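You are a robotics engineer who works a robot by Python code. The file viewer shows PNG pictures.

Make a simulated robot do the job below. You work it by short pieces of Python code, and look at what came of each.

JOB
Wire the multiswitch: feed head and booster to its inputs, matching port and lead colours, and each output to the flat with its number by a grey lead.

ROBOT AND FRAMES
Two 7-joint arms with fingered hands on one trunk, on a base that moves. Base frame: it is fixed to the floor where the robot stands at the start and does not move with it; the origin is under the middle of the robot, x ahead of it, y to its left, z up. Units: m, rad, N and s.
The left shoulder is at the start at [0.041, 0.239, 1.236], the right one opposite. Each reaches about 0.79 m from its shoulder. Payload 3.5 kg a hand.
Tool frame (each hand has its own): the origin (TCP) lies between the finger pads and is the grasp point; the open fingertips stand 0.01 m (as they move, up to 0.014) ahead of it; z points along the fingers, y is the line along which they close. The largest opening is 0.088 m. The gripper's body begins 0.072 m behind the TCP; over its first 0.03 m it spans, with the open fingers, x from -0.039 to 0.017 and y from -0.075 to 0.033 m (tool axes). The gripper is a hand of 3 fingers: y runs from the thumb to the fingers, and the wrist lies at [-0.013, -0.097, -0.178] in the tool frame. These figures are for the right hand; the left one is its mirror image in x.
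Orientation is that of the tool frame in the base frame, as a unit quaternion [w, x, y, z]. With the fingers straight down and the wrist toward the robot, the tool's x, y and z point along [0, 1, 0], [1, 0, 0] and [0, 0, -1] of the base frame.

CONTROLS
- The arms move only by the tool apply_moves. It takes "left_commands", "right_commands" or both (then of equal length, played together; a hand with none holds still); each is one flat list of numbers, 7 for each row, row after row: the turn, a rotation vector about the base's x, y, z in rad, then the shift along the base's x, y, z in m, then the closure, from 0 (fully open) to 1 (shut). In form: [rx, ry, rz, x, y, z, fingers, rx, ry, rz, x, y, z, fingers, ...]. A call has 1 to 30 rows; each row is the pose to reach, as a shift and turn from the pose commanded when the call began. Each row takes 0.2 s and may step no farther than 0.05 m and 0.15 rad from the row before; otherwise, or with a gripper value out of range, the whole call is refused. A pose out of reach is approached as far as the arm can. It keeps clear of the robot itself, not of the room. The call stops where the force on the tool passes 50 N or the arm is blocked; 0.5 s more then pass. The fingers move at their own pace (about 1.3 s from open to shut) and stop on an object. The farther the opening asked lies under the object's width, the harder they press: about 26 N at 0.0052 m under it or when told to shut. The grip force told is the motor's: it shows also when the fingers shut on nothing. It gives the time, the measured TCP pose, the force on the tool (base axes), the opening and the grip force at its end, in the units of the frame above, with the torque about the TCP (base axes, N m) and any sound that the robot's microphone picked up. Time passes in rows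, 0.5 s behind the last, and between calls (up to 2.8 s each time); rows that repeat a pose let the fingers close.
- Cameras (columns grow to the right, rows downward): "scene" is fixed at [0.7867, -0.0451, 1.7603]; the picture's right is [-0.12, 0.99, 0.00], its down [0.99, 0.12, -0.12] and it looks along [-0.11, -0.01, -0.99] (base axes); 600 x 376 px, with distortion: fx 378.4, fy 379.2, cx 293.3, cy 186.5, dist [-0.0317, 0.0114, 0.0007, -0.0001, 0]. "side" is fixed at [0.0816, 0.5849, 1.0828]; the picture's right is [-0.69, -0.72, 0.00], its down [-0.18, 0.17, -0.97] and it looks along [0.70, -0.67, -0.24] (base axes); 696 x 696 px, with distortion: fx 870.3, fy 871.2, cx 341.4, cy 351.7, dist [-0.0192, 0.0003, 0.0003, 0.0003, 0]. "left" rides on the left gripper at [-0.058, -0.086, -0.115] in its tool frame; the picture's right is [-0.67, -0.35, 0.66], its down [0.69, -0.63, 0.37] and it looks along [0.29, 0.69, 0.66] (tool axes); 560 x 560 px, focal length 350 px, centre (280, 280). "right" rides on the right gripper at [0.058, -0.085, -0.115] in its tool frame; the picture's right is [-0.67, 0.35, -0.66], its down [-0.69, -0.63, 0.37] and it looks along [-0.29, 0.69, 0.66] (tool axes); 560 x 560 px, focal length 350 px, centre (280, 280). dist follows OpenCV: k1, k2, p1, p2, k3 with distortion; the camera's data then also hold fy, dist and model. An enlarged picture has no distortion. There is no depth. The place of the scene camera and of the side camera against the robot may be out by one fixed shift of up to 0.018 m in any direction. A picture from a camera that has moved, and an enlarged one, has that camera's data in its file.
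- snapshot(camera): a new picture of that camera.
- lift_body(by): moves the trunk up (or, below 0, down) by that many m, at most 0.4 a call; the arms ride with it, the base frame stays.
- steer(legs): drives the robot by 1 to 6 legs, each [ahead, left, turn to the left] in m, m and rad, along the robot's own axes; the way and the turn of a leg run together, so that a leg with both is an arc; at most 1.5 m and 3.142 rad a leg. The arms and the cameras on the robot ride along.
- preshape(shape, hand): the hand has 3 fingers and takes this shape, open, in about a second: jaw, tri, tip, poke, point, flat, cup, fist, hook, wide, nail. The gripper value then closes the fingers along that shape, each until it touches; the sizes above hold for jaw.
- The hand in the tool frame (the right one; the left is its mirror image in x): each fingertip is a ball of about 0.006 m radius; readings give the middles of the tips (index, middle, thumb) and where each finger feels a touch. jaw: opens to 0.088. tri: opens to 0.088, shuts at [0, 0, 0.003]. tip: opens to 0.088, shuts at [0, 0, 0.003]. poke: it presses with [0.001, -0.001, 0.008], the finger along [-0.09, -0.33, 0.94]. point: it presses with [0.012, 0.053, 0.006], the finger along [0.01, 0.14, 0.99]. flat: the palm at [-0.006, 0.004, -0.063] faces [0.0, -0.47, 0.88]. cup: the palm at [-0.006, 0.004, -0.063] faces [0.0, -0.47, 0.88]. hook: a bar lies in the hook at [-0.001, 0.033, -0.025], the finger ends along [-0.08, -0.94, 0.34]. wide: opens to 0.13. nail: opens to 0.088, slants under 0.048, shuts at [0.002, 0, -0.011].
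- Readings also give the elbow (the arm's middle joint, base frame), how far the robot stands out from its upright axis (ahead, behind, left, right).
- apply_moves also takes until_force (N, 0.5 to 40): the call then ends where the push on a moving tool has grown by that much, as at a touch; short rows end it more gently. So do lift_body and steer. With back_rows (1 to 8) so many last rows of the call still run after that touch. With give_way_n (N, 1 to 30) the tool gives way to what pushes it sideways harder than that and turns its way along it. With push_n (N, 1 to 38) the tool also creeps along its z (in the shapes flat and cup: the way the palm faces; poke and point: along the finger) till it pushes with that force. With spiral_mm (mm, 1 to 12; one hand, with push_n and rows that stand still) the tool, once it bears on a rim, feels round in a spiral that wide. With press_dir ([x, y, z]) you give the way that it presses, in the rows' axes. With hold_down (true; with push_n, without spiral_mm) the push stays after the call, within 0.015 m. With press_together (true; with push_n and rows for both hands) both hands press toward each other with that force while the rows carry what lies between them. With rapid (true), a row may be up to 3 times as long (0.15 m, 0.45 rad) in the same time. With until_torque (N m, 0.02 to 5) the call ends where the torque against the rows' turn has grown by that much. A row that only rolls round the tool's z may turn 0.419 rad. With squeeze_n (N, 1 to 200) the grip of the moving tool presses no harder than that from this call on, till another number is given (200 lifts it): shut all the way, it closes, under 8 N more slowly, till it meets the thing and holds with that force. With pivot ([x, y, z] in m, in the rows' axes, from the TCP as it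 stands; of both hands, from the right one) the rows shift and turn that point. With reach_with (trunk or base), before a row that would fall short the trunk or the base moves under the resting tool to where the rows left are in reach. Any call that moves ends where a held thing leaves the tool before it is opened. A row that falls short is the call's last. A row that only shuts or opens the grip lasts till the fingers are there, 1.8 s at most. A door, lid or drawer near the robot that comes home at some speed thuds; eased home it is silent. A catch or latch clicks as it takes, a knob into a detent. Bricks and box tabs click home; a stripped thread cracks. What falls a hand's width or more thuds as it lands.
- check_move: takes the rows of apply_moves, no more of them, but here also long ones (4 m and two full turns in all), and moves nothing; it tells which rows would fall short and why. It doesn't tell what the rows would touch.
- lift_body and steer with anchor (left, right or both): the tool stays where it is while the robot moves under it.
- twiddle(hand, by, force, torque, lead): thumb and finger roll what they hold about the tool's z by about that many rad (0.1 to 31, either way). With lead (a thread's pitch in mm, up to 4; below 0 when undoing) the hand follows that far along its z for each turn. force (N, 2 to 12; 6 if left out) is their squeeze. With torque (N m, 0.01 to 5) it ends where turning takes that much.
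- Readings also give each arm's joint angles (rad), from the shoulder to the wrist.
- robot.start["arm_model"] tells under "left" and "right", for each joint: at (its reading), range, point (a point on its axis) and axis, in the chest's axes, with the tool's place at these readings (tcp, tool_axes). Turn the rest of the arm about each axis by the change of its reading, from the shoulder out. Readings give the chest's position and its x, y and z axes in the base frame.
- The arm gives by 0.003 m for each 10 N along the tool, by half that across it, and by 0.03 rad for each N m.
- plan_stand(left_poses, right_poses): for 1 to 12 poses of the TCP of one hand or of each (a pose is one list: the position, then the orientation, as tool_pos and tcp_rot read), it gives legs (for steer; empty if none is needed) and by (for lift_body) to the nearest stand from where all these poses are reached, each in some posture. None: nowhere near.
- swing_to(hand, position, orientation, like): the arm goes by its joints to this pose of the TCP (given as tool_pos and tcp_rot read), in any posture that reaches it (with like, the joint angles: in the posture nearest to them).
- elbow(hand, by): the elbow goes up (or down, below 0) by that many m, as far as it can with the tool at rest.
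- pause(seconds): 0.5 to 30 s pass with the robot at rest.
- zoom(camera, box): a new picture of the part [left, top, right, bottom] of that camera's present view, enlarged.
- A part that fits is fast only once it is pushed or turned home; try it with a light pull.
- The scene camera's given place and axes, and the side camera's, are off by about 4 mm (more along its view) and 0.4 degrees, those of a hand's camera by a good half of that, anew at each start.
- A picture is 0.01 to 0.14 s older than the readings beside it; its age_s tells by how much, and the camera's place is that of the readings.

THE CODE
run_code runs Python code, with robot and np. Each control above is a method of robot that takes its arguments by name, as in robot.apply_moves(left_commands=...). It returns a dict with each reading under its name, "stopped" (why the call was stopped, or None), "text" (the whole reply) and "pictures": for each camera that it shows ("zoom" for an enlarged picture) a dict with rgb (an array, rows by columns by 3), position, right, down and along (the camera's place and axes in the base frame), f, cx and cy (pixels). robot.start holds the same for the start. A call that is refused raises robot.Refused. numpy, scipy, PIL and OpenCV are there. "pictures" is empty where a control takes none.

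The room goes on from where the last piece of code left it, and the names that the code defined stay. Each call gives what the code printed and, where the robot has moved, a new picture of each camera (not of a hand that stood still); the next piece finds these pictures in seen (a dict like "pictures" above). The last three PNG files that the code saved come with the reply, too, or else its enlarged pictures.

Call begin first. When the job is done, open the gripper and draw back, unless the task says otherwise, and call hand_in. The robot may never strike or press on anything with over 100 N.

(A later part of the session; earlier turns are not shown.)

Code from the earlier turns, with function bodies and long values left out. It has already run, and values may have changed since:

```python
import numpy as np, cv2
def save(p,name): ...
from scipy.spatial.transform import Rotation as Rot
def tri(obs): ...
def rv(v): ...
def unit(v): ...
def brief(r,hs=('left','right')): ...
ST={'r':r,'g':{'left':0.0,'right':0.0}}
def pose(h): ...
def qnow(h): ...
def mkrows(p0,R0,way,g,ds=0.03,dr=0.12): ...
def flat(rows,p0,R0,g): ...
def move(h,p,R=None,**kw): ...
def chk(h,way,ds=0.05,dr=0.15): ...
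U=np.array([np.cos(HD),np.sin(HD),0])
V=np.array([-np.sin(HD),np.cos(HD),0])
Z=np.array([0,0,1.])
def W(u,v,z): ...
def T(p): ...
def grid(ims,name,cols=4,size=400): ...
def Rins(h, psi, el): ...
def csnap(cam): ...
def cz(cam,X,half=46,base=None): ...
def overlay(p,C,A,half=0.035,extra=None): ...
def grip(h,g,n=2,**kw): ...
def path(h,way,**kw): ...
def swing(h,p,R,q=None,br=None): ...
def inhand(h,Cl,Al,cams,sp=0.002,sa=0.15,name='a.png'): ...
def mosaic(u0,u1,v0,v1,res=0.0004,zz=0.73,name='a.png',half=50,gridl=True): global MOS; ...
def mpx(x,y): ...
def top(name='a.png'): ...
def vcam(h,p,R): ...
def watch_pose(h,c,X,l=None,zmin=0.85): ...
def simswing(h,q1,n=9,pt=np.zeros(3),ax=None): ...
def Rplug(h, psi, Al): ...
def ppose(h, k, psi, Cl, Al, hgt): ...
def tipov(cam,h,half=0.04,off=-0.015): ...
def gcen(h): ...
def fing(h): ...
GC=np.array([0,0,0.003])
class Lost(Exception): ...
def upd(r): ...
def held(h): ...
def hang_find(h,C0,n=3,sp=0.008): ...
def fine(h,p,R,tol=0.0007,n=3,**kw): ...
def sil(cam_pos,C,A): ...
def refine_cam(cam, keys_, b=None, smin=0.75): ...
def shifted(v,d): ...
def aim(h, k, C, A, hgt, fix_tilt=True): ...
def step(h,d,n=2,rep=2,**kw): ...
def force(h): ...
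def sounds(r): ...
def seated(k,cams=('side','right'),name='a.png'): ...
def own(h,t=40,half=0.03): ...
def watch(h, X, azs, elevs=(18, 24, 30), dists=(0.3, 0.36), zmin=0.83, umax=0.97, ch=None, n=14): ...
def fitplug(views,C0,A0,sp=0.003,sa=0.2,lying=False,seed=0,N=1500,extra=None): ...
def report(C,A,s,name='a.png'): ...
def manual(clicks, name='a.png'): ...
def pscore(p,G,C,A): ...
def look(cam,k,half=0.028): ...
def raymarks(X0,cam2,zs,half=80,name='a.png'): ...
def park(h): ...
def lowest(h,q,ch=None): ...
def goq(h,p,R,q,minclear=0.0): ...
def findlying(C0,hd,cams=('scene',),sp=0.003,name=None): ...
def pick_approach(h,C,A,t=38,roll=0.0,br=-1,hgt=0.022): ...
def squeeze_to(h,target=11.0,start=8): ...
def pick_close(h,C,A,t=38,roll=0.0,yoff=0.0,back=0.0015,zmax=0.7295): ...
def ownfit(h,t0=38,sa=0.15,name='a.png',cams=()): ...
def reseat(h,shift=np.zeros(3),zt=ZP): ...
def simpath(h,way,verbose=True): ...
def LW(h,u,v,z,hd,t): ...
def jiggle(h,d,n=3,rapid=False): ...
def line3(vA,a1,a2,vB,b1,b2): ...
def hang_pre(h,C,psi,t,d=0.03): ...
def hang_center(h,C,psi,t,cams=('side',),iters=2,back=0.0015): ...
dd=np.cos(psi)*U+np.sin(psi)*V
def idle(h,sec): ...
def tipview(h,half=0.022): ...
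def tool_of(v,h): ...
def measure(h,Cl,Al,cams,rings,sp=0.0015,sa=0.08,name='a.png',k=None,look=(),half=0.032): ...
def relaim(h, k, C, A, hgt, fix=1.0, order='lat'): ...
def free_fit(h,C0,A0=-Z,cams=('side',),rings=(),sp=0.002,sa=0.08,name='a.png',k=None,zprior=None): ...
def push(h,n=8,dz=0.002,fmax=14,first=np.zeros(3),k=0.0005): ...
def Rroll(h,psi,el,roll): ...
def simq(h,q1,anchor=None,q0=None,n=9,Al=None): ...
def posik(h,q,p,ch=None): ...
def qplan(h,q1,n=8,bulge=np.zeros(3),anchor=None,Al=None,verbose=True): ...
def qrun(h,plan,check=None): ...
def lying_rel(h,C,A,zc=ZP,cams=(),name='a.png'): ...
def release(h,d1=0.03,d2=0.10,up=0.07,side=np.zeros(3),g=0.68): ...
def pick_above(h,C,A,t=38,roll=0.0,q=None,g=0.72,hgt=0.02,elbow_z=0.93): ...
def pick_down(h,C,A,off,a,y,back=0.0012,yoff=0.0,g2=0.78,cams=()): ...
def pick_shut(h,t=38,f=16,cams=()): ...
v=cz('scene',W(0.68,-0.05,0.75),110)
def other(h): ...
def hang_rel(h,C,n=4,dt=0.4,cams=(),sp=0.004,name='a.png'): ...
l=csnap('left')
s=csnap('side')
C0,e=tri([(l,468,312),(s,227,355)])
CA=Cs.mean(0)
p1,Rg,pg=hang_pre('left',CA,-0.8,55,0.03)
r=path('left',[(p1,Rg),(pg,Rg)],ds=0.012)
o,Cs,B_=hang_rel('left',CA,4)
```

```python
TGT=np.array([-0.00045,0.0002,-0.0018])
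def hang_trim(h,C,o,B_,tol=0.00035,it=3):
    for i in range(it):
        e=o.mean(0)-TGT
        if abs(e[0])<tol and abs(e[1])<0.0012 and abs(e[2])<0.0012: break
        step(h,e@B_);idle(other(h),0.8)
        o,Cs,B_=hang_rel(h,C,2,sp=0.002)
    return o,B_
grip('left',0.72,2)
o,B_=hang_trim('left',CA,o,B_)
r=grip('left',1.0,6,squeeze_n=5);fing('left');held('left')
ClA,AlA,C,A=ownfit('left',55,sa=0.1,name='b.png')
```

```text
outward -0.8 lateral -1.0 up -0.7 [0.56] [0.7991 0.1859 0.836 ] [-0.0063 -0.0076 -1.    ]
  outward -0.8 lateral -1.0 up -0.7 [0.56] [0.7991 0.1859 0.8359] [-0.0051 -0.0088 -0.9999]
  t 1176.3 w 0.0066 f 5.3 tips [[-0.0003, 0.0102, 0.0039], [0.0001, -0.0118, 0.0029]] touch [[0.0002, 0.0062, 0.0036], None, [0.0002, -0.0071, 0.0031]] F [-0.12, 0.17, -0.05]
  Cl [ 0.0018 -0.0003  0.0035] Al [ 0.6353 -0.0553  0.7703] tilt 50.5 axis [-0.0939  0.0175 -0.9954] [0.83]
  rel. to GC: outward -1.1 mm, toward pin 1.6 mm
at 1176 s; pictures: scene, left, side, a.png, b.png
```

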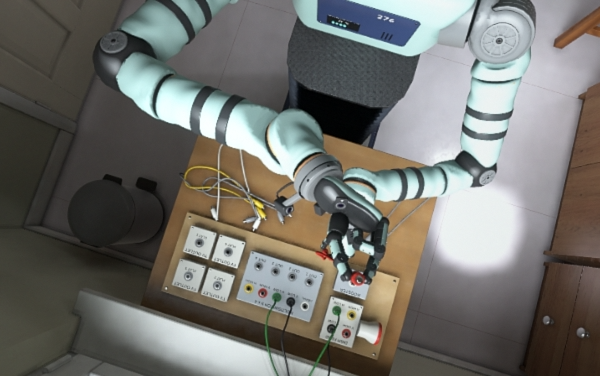

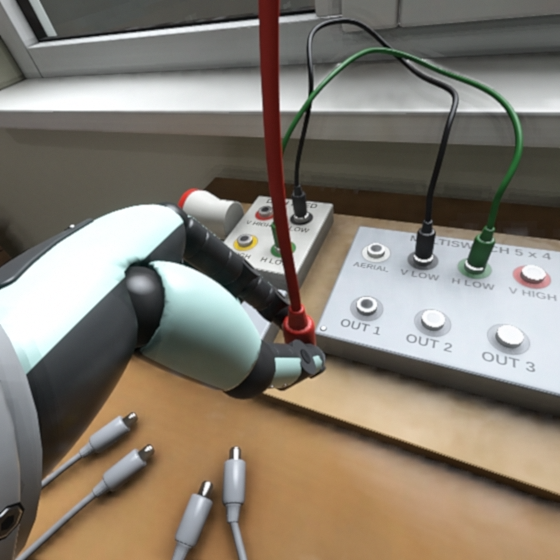

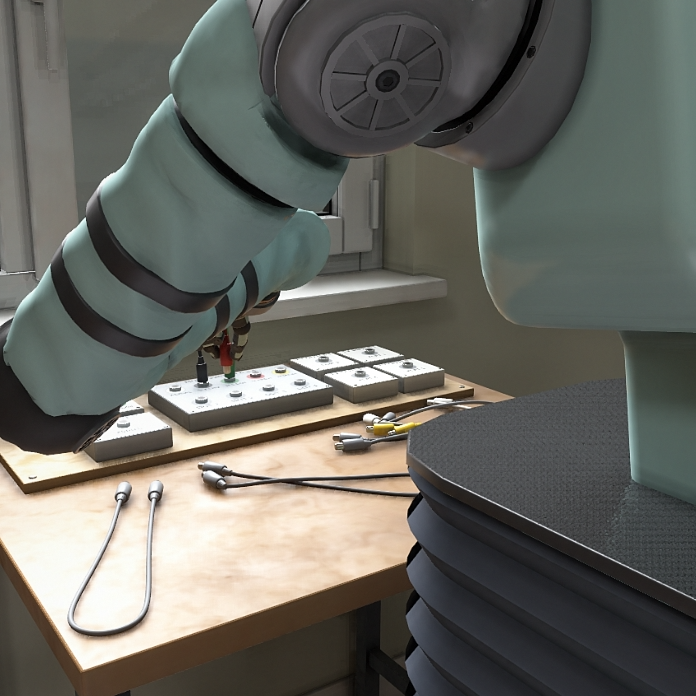

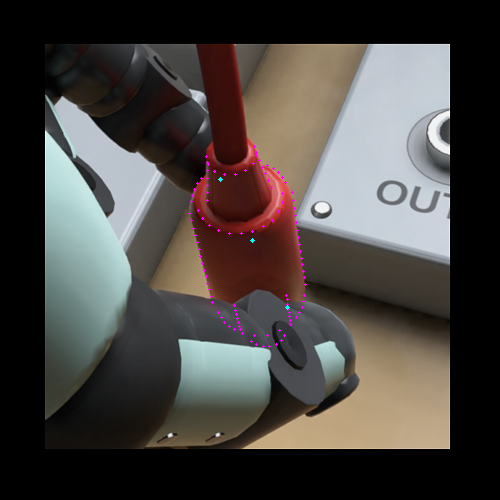

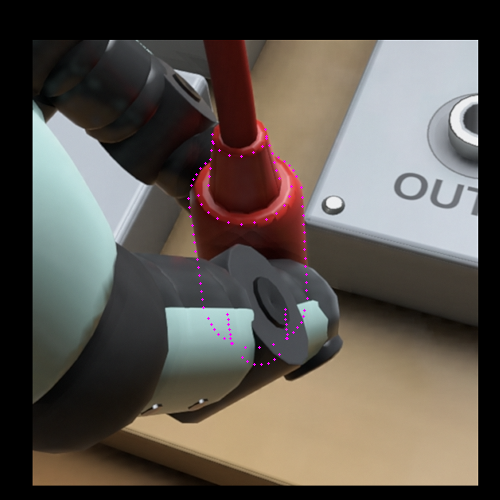

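```python
r=grip('left',1.0,2,squeeze_n=11);fing('left')
AlA=unit(AlA*[1,0.4,1])
def both_path(wl,wr,ds=0.012,dr=0.07):
    # both hands through equally many waypoints, played together
    S={}
    for h in('left','right'): S[h]=pose(h)
    rows={'left':[],'right':[]};cur=dict(S)
    for a_,b_ in zip(wl,wr):
        n=max(len(mkrows(*cur['left'],[a_],0,ds,dr)),len(mkrows(*cur['right'],[b_],0,ds,dr)))
        for h,(p1,R1) in(('left',a_),('right',b_)):
            p0,R0=cur[h];w=Rot.from_matrix(R1@R0.T).as_rotvec()
            rows[h]+=[(p0+(p1-p0)*i/n,rv(w*i/n)@R0) for i in range(1,n+1)];cur[h]=(p1,R1)
    for h,w_ in(('left',wl),('right',wr)):
        c=chk(h,w_)['text']
        if not c.startswith('every row'): raise RuntimeError(c)
    while rows['left']:
        kw={}
        for h in('left','right'):
            ch,rows[h]=rows[h][:28],rows[h][28:];kw[h+'_commands']=flat(ch,*S[h],ST['g'][h]);S[h]=ch[-1]
        r=upd(robot.apply_moves(**kw))
        if r['stopped']: print('STOPPED',r['stopped']);break
    return r
pp,Rp=ppose('left','Dred',-0.8,ClA,AlA,0.02)
p,R=pose('right')
step('right',-0.012*Z,n=3)
r=both_path([(W(0.87,0.30,0.85),Rp),(W(0.945,0.322,0.84),Rp),(pp+0.012*Z,Rp),(pp,Rp)],
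            [LW('right',0.85,0.22,1.325,12,123),LW('right',0.89,0.24,1.305,15,123),LW('right',0.91,0.245,1.28,18,123),LW('right',0.91,0.245,1.265,18,123)])
fing('left');fing('right')
r=upd(robot.elbow(hand='left',by=0.09));brief(r,('left','right'));print(T(r['left_elbow']))
upd(robot.pause(seconds=0.5))
Cl,Al,C,A=measure('left',ClA,AlA,['left','side'],['Dyel','Bwht','Dred'],k='Dred')
```

```text
t 1177.0 w 0.0045 f 11.0 tips [[-0.0011, 0.0103, 0.0043], [0.0004, -0.0106, 0.0032]] touch [[-0.0011, 0.0068, 0.0037], None, [0.0009, -0.0064, 0.0027]] F [0.11, 0.23, 0.21]
  t 1184.5 w 0.0047 f 10.8 tips [[-0.0011, 0.0076, 0.004], [-0.0007, -0.0106, 0.0034]] touch [[-0.0014, 0.0058, 0.0038], None, [0.0003, -0.0075, 0.0029]] F [0.8, 0.0, -0.4]
  t 1184.5 w 0.0059 f 5.4 tips [[0.0009, 0.0084, 0.0046], [0.0, -0.0127, 0.0025]] touch [[0.0012, 0.0056, 0.004], None, [-0.0002, -0.0079, 0.0027]] F [0.0, -0.5, -0.6]
stopped: None | base [0.259, 0.0597, -0.177] chest [0.2837, 0.0597, 1.1293] out [0.76, 0.242, 0.41, 0.304]
  left [1.0245, 0.1235, 0.8027] [0.305, 0.446, 0.828, -0.15] F [0.1, 0.3, -0.9] w 0.0047 11.3 elbow [0.6762, 0.3282, 1.0754] q [1.44, 0.693, -1.724, 1.026, 0.693, -0.667, 2.702]
  right [0.9376, 0.0769, 1.2635] [0.875, -0.032, 0.479, 0.059] F [-0.3, 0.1, 0.3] w 0.0055 6.7 elbow [0.5884, -0.1945, 1.055] q [1.41, 0.183, -0.499, 1.201, -1.346, 0.157, 0.243]
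[0.6061 0.4446 1.0754]
  left shift [ 1.4 -1.4 -0. ] ['Dyel']
  Cl [ 0.0003 -0.0015  0.0022] Al [ 0.6327 -0.0265  0.774 ] tilt 50.7 axis [ 0.0005 -0.006  -1.    ] [0.82, 0.56]
  tip - socket (mm) [ 1.3 -2.3 18.4]
  rel. to GC: outward -0.7 mm, toward pin -0.4 mm
at 1186 s; pictures: scene, right, left, side, a.png
```

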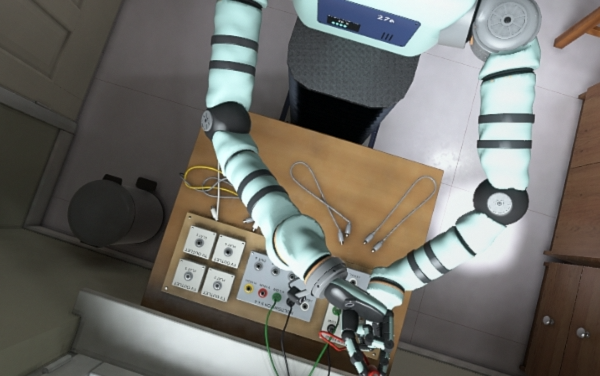

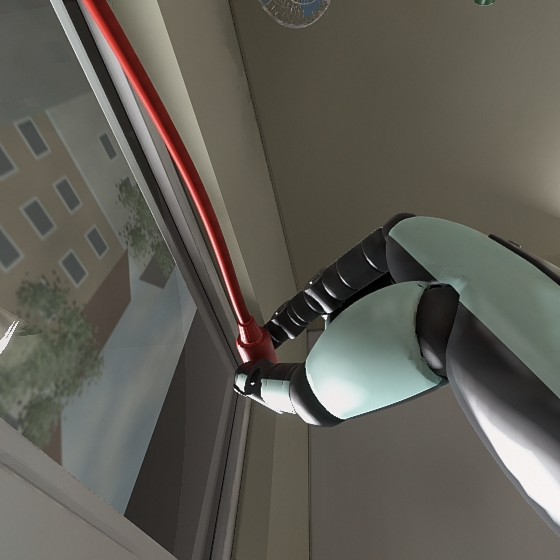

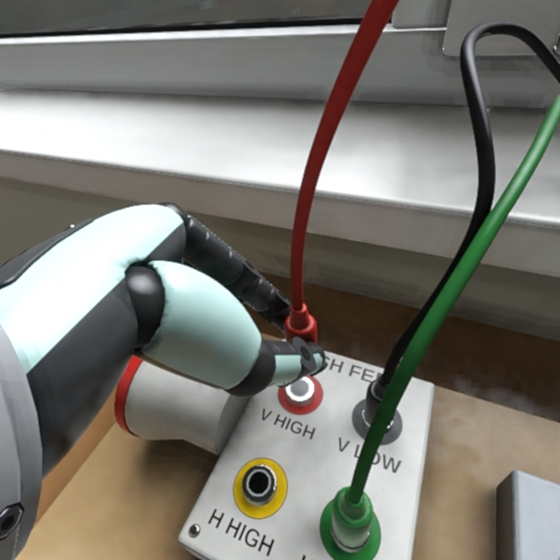

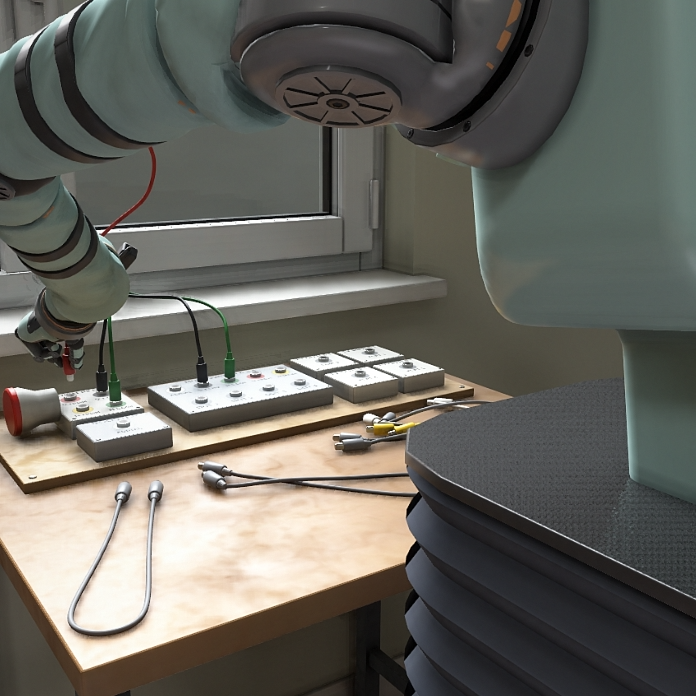

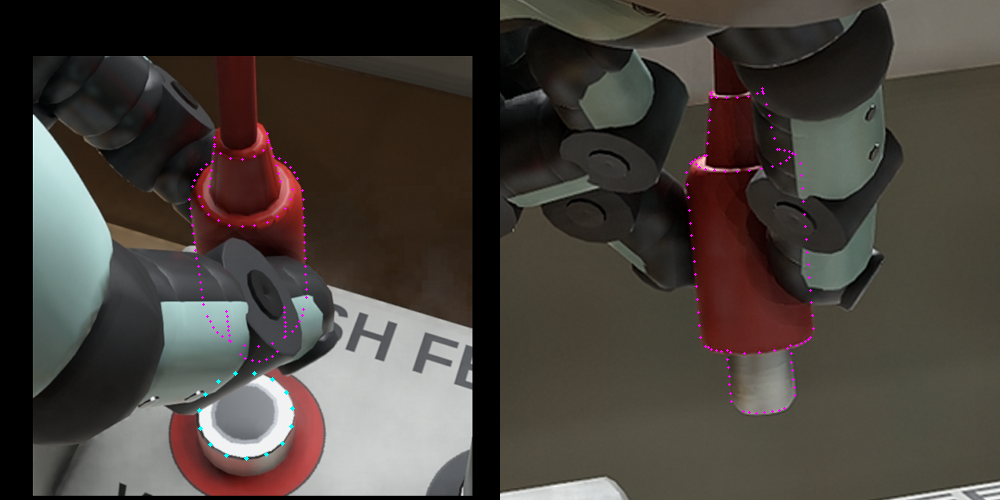

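```python
def home_in(h,k,C,A,Cl,Al,cams,rings,hg=(0.004,0.002)):
    for i,hgt in enumerate(hg):
        relaim(h,k,C,A,hgt,fix=1.0 if i==0 else 0.6);upd(robot.pause(seconds=0.5))
        Cl,Al,C,A=measure(h,Cl,Al,cams,rings,k=k)
    return Cl,Al,C,A
Cl,Al,C,A=home_in('left','Dred',C,A,Cl,Al,['left','side'],['Dyel','Bwht'])
```

```text
moved [ -1.3   2.1 -14.4] F [-0.  -0.1 -0.1] None
  left shift [ 1.4 -1.1  0. ] ['Dyel']
  Cl [ 0.0009 -0.0006  0.0037] Al [ 0.6313 -0.034   0.7748] tilt 50.8 axis [-0.0088 -0.0059 -0.9999] [0.88, 0.57]
  tip - socket (mm) [ 0.5 -0.4  4.7]
  rel. to GC: outward -0.2 mm, toward pin 1.1 mm
  moved [-0.6  0.3 -2.7] F [ 0.2 -0.2 -0.4] None
  left shift [ 0.5 -0.9 -0.1] ['Dyel']
  Cl [ 0.0003 -0.0014  0.0025] Al [ 0.631  -0.0266  0.7753] tilt 50.9 axis [ 0.0053  0.0004 -1.    ] [0.85, 0.55]
  tip - socket (mm) [-0.  -0.1  2.7]
  rel. to GC: outward -0.5 mm, toward pin -0.1 mm
at 1189 s; pictures: scene, left, side, a.png
```

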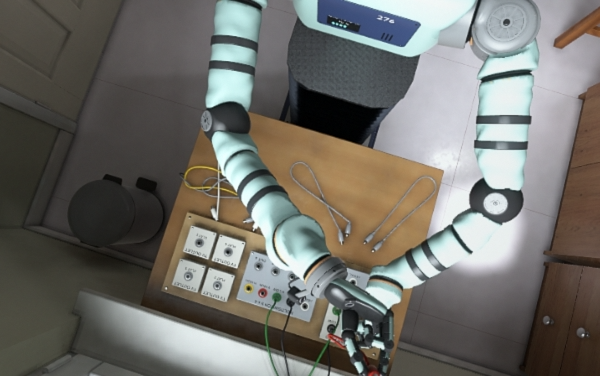

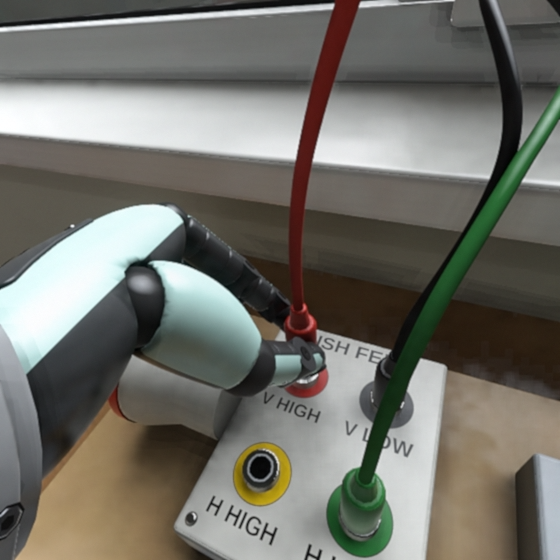

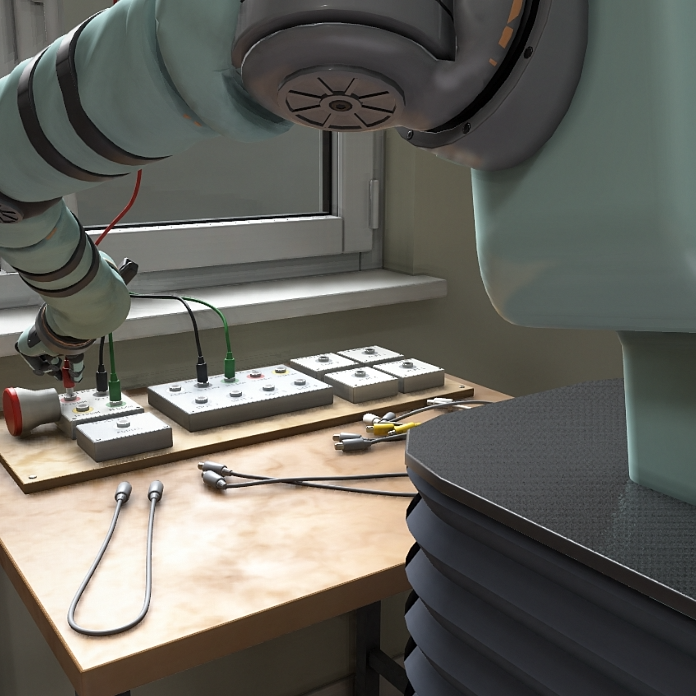

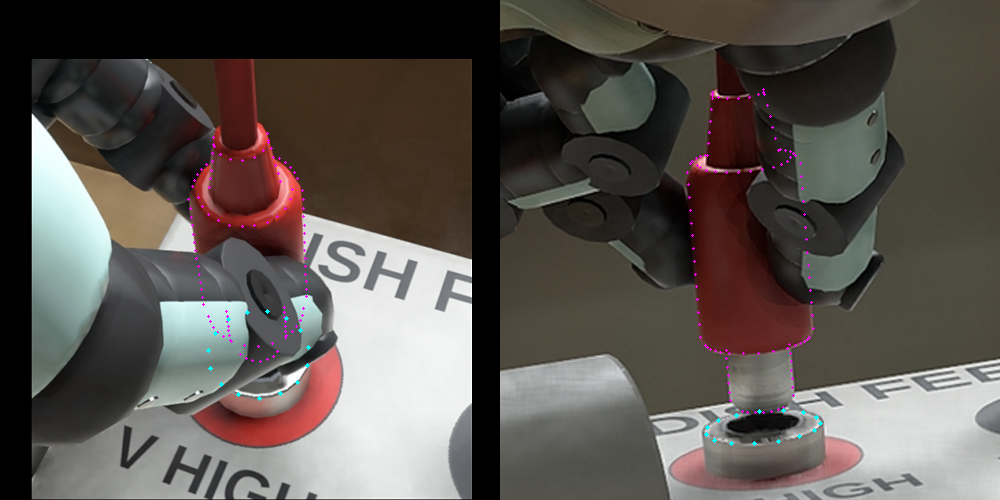

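```python
step('left',-0.002*Z)
ok=push('left',10,dz=0.0018,fmax=14);print(ok,ST['r'].get('left_touch'))
grid([look('left','Dred'),look('side','Dred',0.04)],'a.png',2,500)
```

```text
0 dz -1.0 F [-0.2  0.1  0.5] w 0.0047 f 11.6 [] 
  1 dz -3.0 F [0.7 0.5 2.6] w 0.0047 f 10.6 [] 
  2 dz -3.0 F [0.7 0.9 3.7] w 0.0050 f 11.4 [] 
  3 dz -4.2 F [-0.5 -0.2  5.2] w 0.0057 f 10.7 [] 
  4 dz -6.2 F [-1.  -0.8  6.3] w 0.0058 f 10.8 [] 
  5 dz -6.1 F [-0.  -0.2  7.7] w 0.0058 f 11.1 [] 
  6 dz -9.1 F [-2.6  0.6  7.5] w 0.0050 f 11.6 [] 
  7 dz -9.1 F [-1.8  0.2  9.2] w 0.0051 f 11.7 [] 
  8 dz -10.5 F [-0.5  1.7 11.3] w 0.0052 f 11.2 [] 
  9 dz -12.6 F [-0.9  1.4 10.4] w 0.0052 f 11.5 ['heard: snap'] 
True [[-0.0081, 0.0051, 0.004], None, [-0.0054, -0.0079, 0.0034]]
at 1200 s; pictures: scene, left, side, a.png
```

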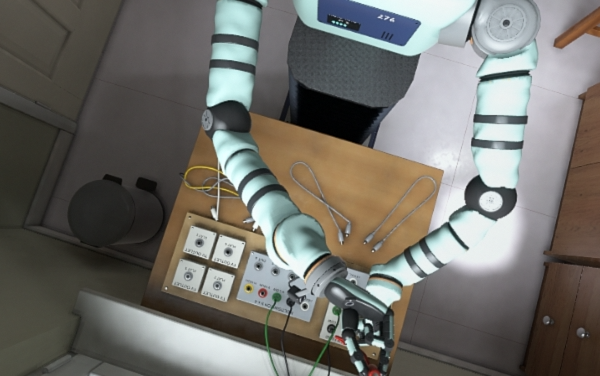

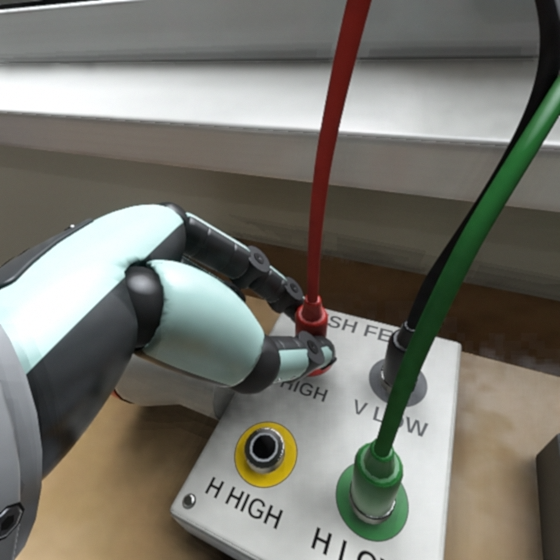

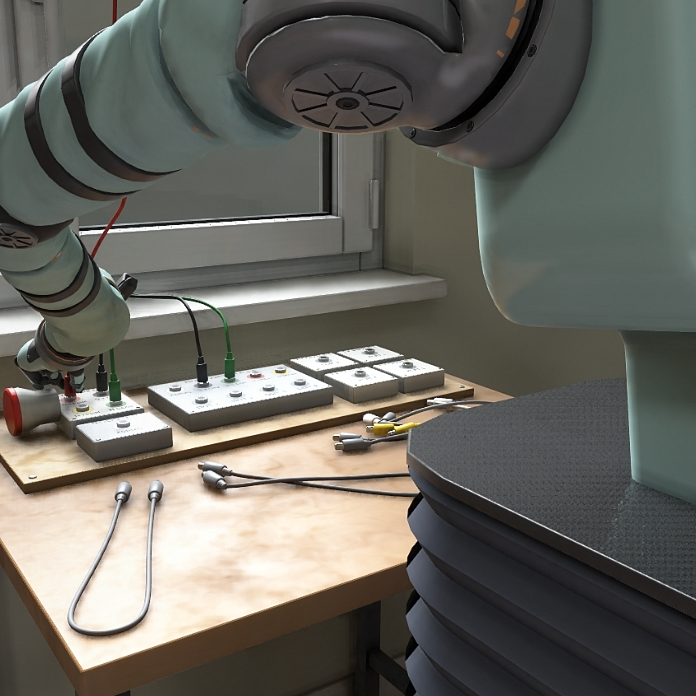

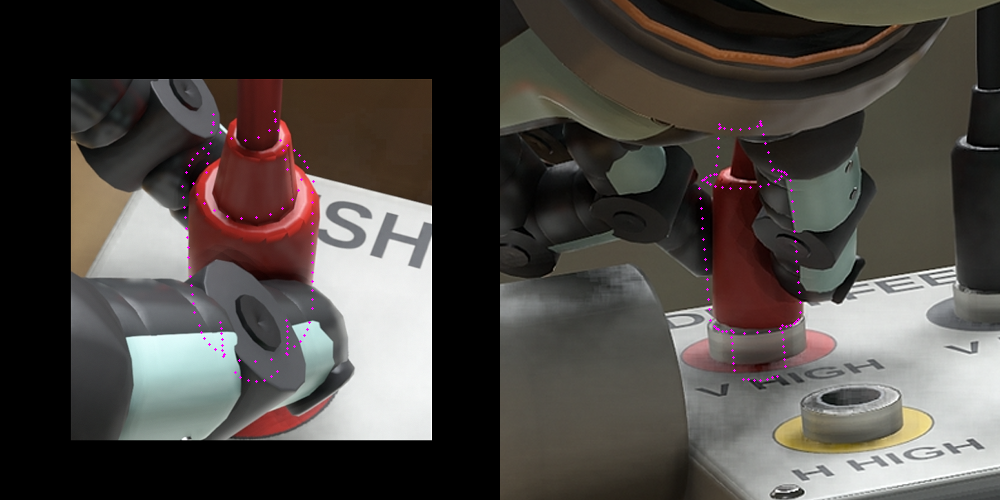

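```python
step('left',0.005*Z,rep=1);ST['g']['left']=0.68;ST['r']=robot.apply_moves(left_commands=[0,0,0,0,0,0,0.68]*4)
p,R=pose('left')
r=path('left',[(p+0.03*Z-0.012*dd,R),(p+0.06*Z-0.05*dd,R),(W(0.84,0.38,0.95),Rins('left',-1.0,0.7))],ds=0.012);print(force('left'),sounds(r))
seated('Dred',('side',),name='a.png')
def roll_way(h,u,v,psi0,psi1,el1):
    s_=1 if h=='right' else -1
    return [(W(u-0.02,v+s_*0.05,1.17),Rroll(h,psi0,-0.35,np.pi)),(W(u-0.01,v+s_*0.01,1.12),Rroll(h,psi0,0.0,-s_*2.4)),(W(u,v,1.08),Rroll(h,psi0*0.7+psi1*0.3,0.25,-s_*1.5)),(W(u,v,1.03),Rroll(h,psi0*0.3+psi1*0.7,0.45,-s_*0.6)),(W(u,v,0.96),Rroll(h,psi1,el1,0))]
way=roll_way('right',0.95,0.07,0.1,0.9,0.6)
simpath('right',way);print(chk('right',way)['text'][:300])
```

```text
[-0.6249 -1.0293  0.5   ] []
Dred offset from seated (mm) [-0.4 -1.8  0.8] [ 0.0489  0.0833 -0.9953] [0.71]
   [0.93 0.12 1.17] [ 1.47  0.75 -1.12  1.54 -0.65 -0.43  0.49] err 0.0 clear 0.259 elbow [ 0.61 -0.23  1.11]
   [0.94 0.08 1.12] [ 1.06  0.52 -0.62  1.52 -0.89 -0.29  0.96] err 0.0 clear 0.178 elbow [ 0.57 -0.21  0.98]
   [0.95 0.07 1.08] [ 0.89  0.17 -0.28  1.47 -0.76 -0.31  1.29] err 0.0 clear 0.112 elbow [ 0.54 -0.13  0.92]
   [0.95 0.07 1.03] [ 0.88  0.02 -0.14  1.53 -0.08 -0.82  1.46] err 0.0 clear 0.105 elbow [ 0.53 -0.09  0.91]
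   [0.95 0.07 0.96] [ 0.93 -0.13  0.07  1.42  0.17 -1.22  1.59] err 0.0 clear 0.117 elbow [ 0.53 -0.05  0.92]
every row is in reach
right fingertips at the last pose, as now bent (base frame): [[0.956, -0.106, 0.96], [0.913, -0.13, 0.983], [0.942, -0.091, 0.96]]
at 1208 s; pictures: scene, left, side, a.png
```

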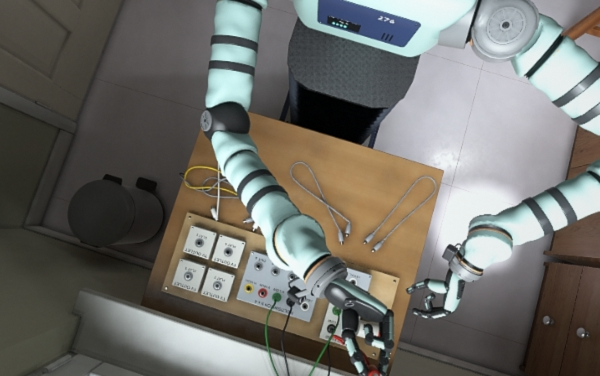

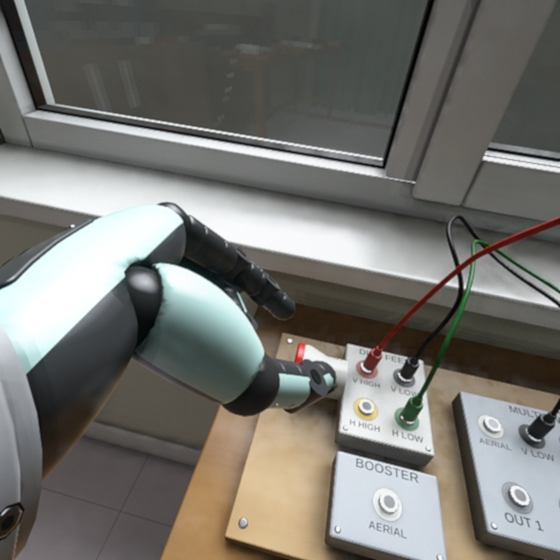

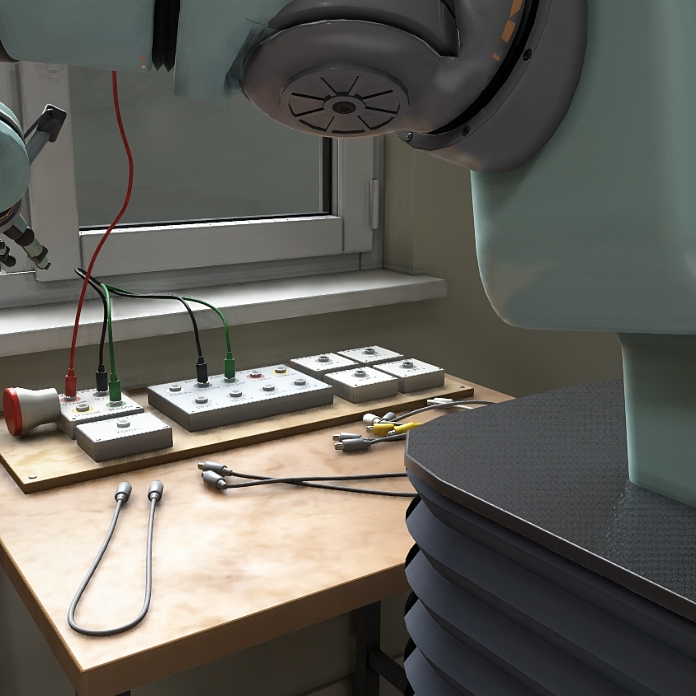

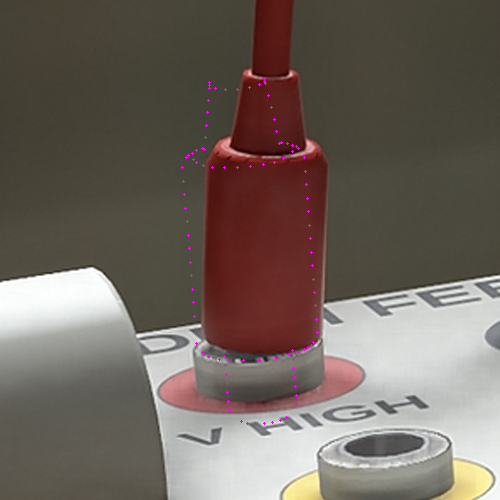

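```python
r=path('right',way[:3],ds=0.01,dr=0.06);fing('right');held('right');print(np.round(qnow('right'),2))
r=path('right',way[3:],ds=0.01,dr=0.06);fing('right');held('right');brief(r,('right',))
Cl,Al,C,A=ownfit('right',33)
```

```text
t 1218.2 w 0.0054 f 5.4 tips [[0.0019, 0.0083, 0.0041], [0.0004, -0.0127, 0.0032]] touch [[0.0021, 0.0056, 0.0039], None, [0.0021, -0.0089, 0.0031]] F [-0.1, -0.3, -0.8]
[ 0.88  0.16 -0.26  1.49 -0.7  -0.31  1.21]
  t 1224.3 w 0.0054 f 5.5 tips [[0.0019, 0.0083, 0.0041], [0.0024, -0.0126, 0.0026]] touch [[0.0022, 0.0048, 0.0033], None, [0.0025, -0.0082, 0.0025]] F [0.7, -0.1, -0.9]
stopped: None | base [0.259, 0.0597, -0.177] chest [0.2828, 0.0593, 1.1288] out [0.723, 0.243, 0.578, 0.318]
  right [0.9467, -0.1039, 0.9606] [-0.165, 0.829, 0.312, 0.435] F [0.7, -0.1, -0.9] w 0.0054 5.5 elbow [0.5208, -0.2361, 0.9402] q [0.977, 0.227, -0.344, 1.438, 0.396, -1.262, 2.03]
  Cl [ 0.0013 -0.0009  0.0034] Al [-0.9188  0.0019  0.3947] tilt 23.2 axis [-0.1212 -0.1521 -0.9809] [0.85]
  rel. to GC: outward 0.9 mm, toward pin -1.1 mm
at 1225 s; pictures: scene, right, side, a.png
```

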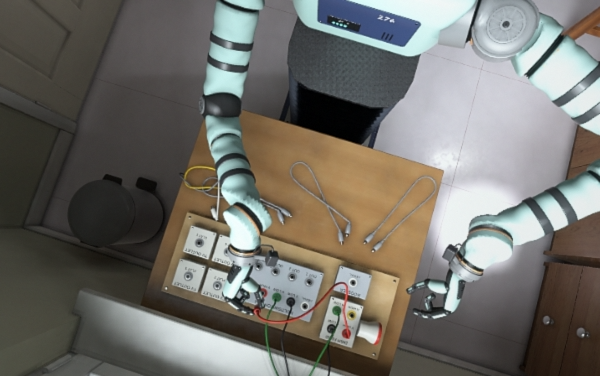

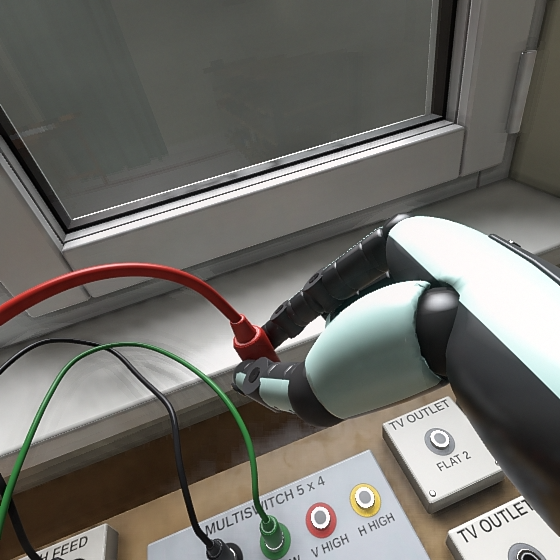

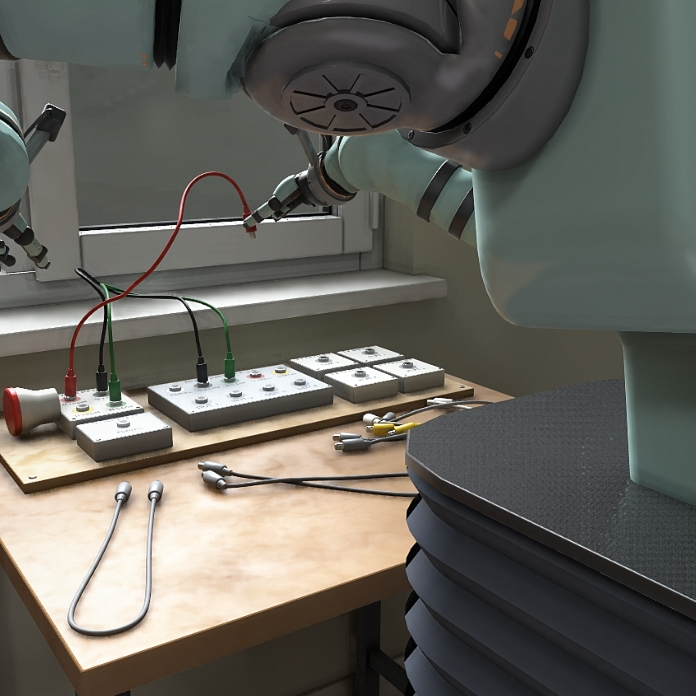

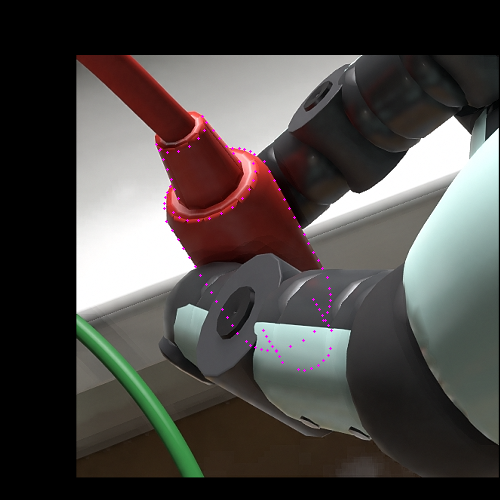

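```python
r=grip('right',1.0,3,squeeze_n=17);fing('right')
r=path('right',[(W(0.96,0.07,0.89),Rins('right',0.85,0.55)),(W(0.953,0.068,0.825),Rins('right',0.85,0.52))],ds=0.008);fing('right');held('right');brief(r,('right',))
Cl,Al,C,A=ownfit('right',24,cams=('side',))
```

```text
t 1226.4 w 0.0053 f 7.4 tips [[0.0004, 0.0082, 0.004], [0.0009, -0.0126, 0.0031]] touch [[0.0011, 0.0053, 0.0041], None, [0.0019, -0.0091, 0.0034]] F [0.05, -0.1, 0.03]
  t 1230.4 w 0.0051 f 7.2 tips [[0.0004, 0.0082, 0.004], [0.0009, -0.0126, 0.0031]] touch [[0.0013, 0.0054, 0.0038], None, [0.0012, -0.0086, 0.0032]] F [-0.4, 0.0, 0.1]
stopped: None | base [0.259, 0.0597, -0.177] chest [0.2827, 0.0594, 1.1289] out [0.726, 0.243, 0.578, 0.318]
  right [0.9505, -0.103, 0.8248] [-0.164, 0.817, 0.28, 0.476] F [-0.4, 0.0, 0.1] w 0.0051 7.2 elbow [0.4915, -0.2295, 0.9051] q [0.845, 0.185, -0.487, 1.154, -0.058, -0.771, 2.258]
  Cl [-0.0002 -0.0003  0.0048] Al [-0.9511 -0.0323  0.3073] tilt 17.9 axis [-0.1605 -0.1264 -0.9789] [0.83, 0.34]
  rel. to GC: outward 1.6 mm, toward pin 0.7 mm
at 1230 s; pictures: scene, right, side, a.png
```

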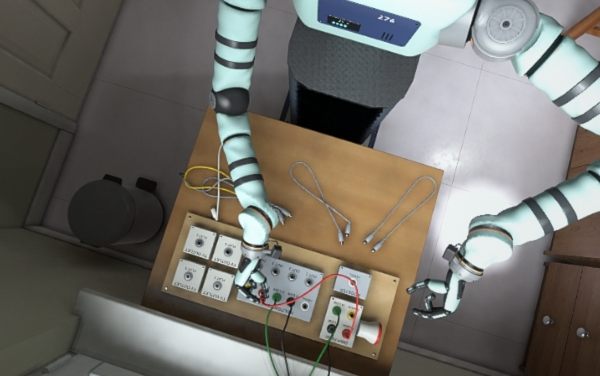

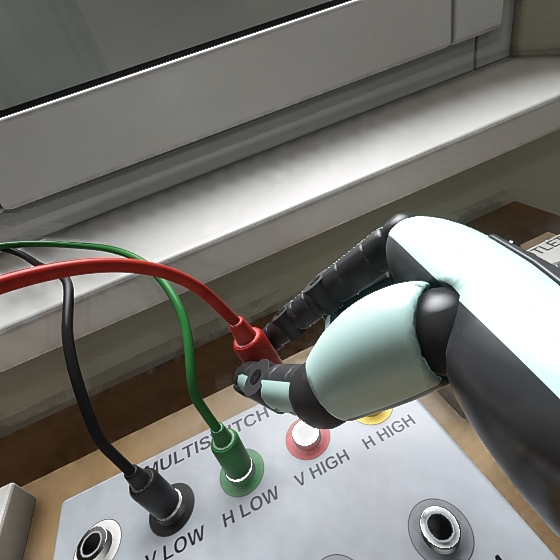

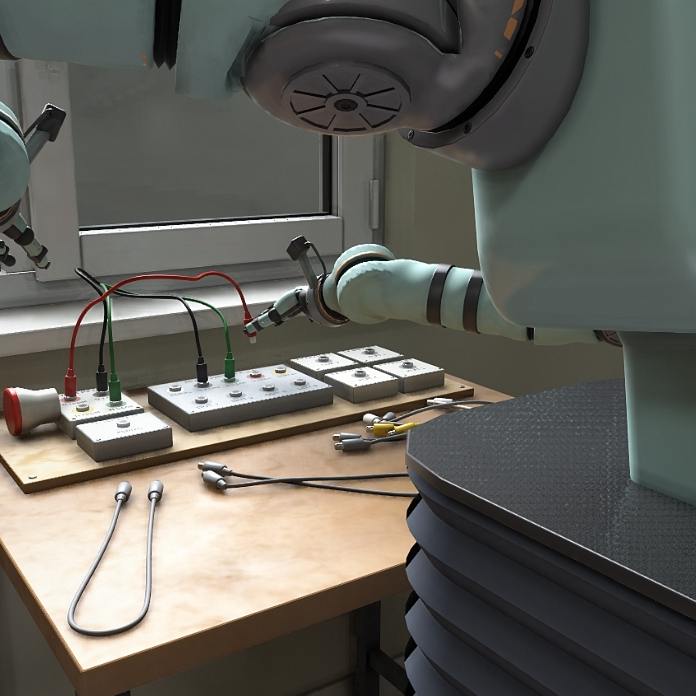

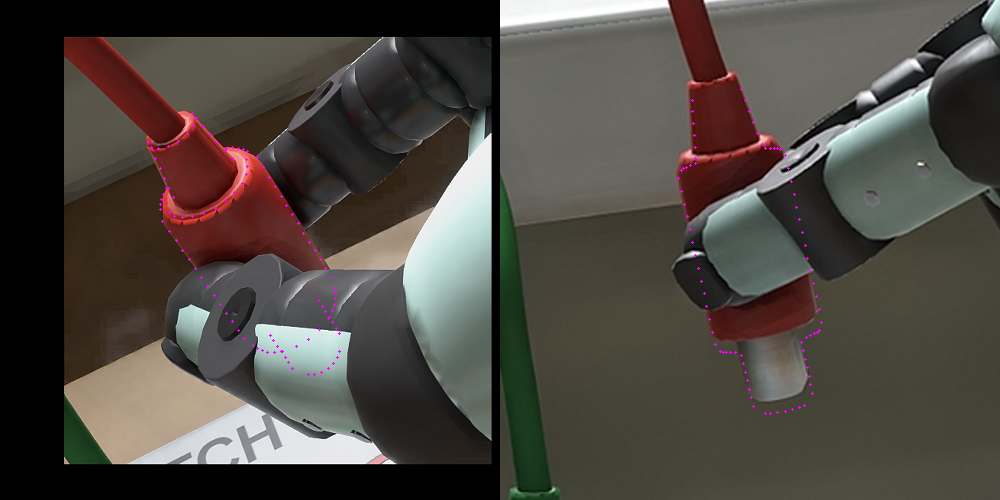

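```python
relaim('right','Mred',C,A,0.008,fix=0.0);upd(robot.pause(seconds=0.5))
Cl,Al,C,A=measure('right',Cl-0.001*Al,Al,['right','side'],['O2','O3','O4','Myel'],k='Mred',sp=0.002)
relaim('right','Mred',C,A,0.003,fix=0.0);upd(robot.pause(seconds=0.5))
Cl,Al,C,A=measure('right',Cl,Al,['right','side'],['O2','O3','O4','Myel'],k='Mred',sp=0.002,name='b.png')
```

```text
moved [  1.7  -2.3 -31.8] F [-0.3  0.  -0.5] None
  right shift [2.1 1.2 0.3] ['O4']
  Cl [-0.0005 -0.0011  0.0033] Al [-0.9448  0.0876  0.3158] tilt 18.5 axis [-0.0621 -0.2036 -0.9771] [0.76, 0.6]
  tip - socket (mm) [ 3.1 -1.8  7.6]
  rel. to GC: outward 0.1 mm, toward pin 0.5 mm
  moved [-3.1  1.8 -4.6] F [-0.2 -0.1 -0.1] None
  right shift [0.4 0.3 0. ] ['O4']
  Cl [ 0.0009 -0.0021  0.0026] Al [-0.9428  0.0494  0.3297] tilt 19.3 axis [-0.0814 -0.165  -0.9829] [0.76, 0.59]
  tip - socket (mm) [-0.8  1.9  3.7]
  rel. to GC: outward -0.1 mm, toward pin -1.1 mm
at 1234 s; pictures: scene, right, side, a.png, b.png
```

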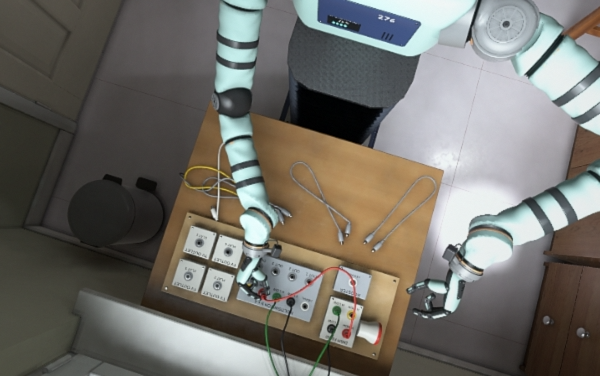

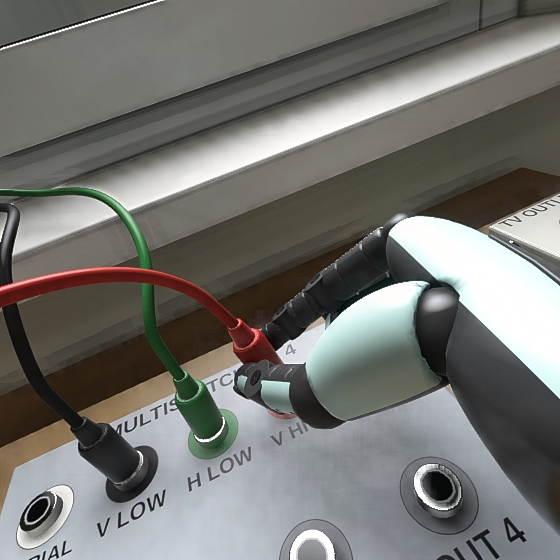

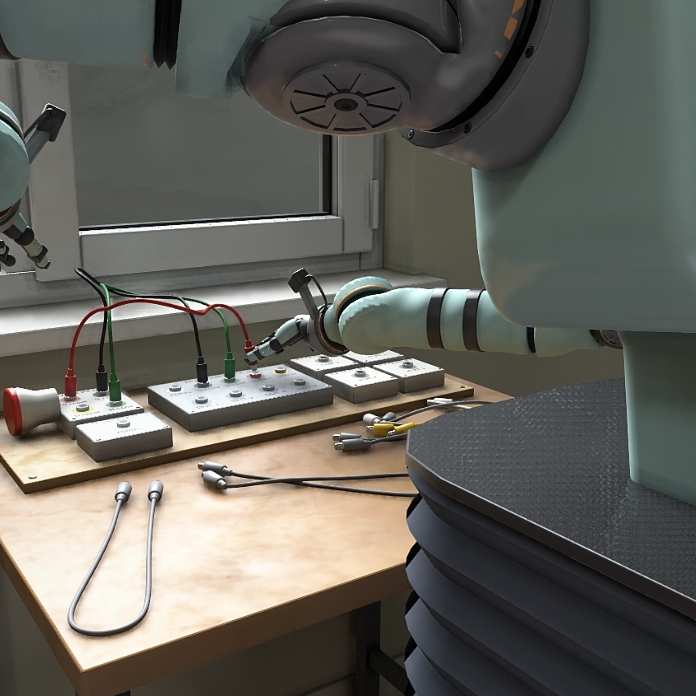

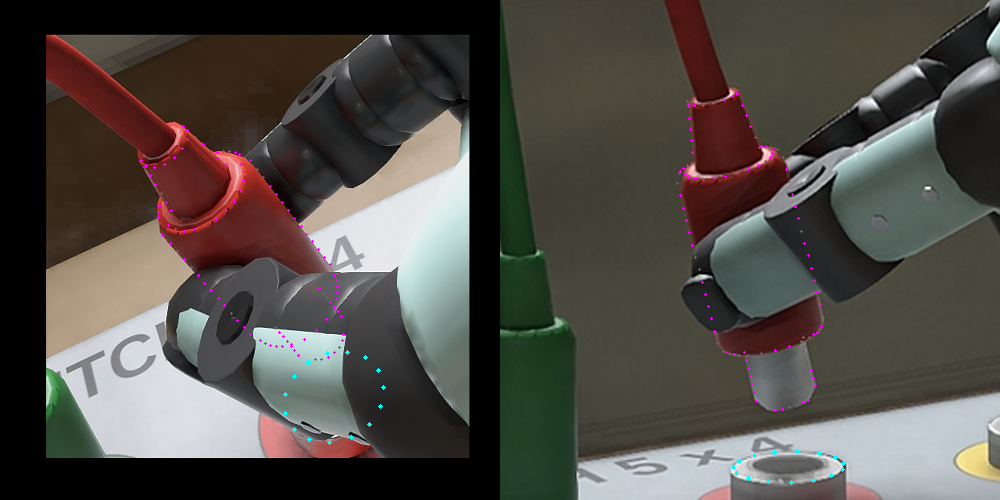

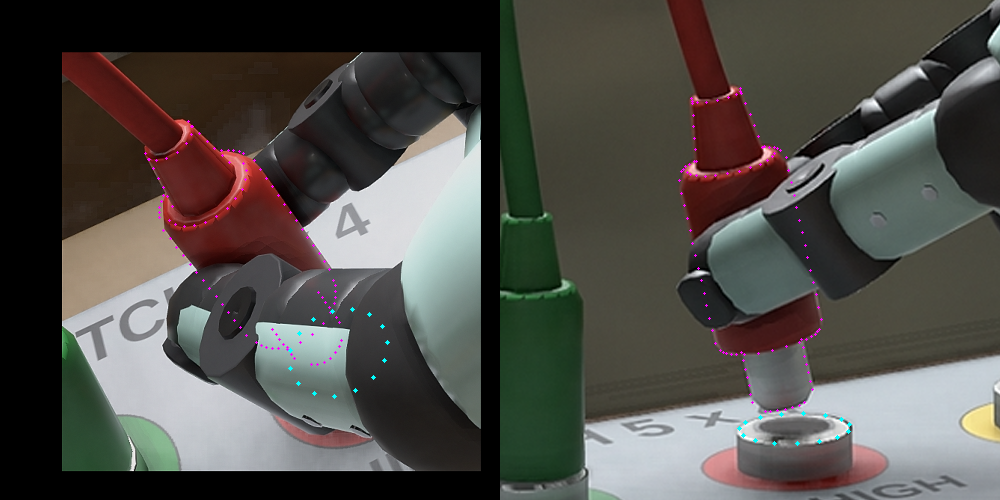

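```python
step('right',0.0003*U-0.0015*V-0.0015*Z)
r=grip('right',1.0,1,squeeze_n=12)
ok=push('right',3,dz=0.0015,fmax=1.5,k=0.0);upd(robot.pause(seconds=0.5))
Cl,Al,C,A=measure('right',Cl,Al,['right','side'],['O2','O3','O4','Myel'],k='Mred',sp=0.002)
```

```text
0 dz -2.0 F [ 0.6  0.  -0.1] w 0.0047 f 5.3 [] 
  1 dz -2.3 F [-0.2 -0.  -0.8] w 0.0064 f 4.9 [] 
  2 dz -4.4 F [ 0.6 -0.2  1.2] w 0.0063 f 5.1 [] 
  right shift [ 0.3  0.9 -0.1] ['O4']
  Cl [ 0.0003 -0.0011  0.0029] Al [-0.9329  0.0797  0.3511] tilt 20.6 axis [-0.0431 -0.1685 -0.9848] [0.78, 0.62]
  tip - socket (mm) [ 0.3  0.  -0.8]
  rel. to GC: outward 0.0 mm, toward pin -0.4 mm
at 1239 s; pictures: scene, right, side, a.png
```

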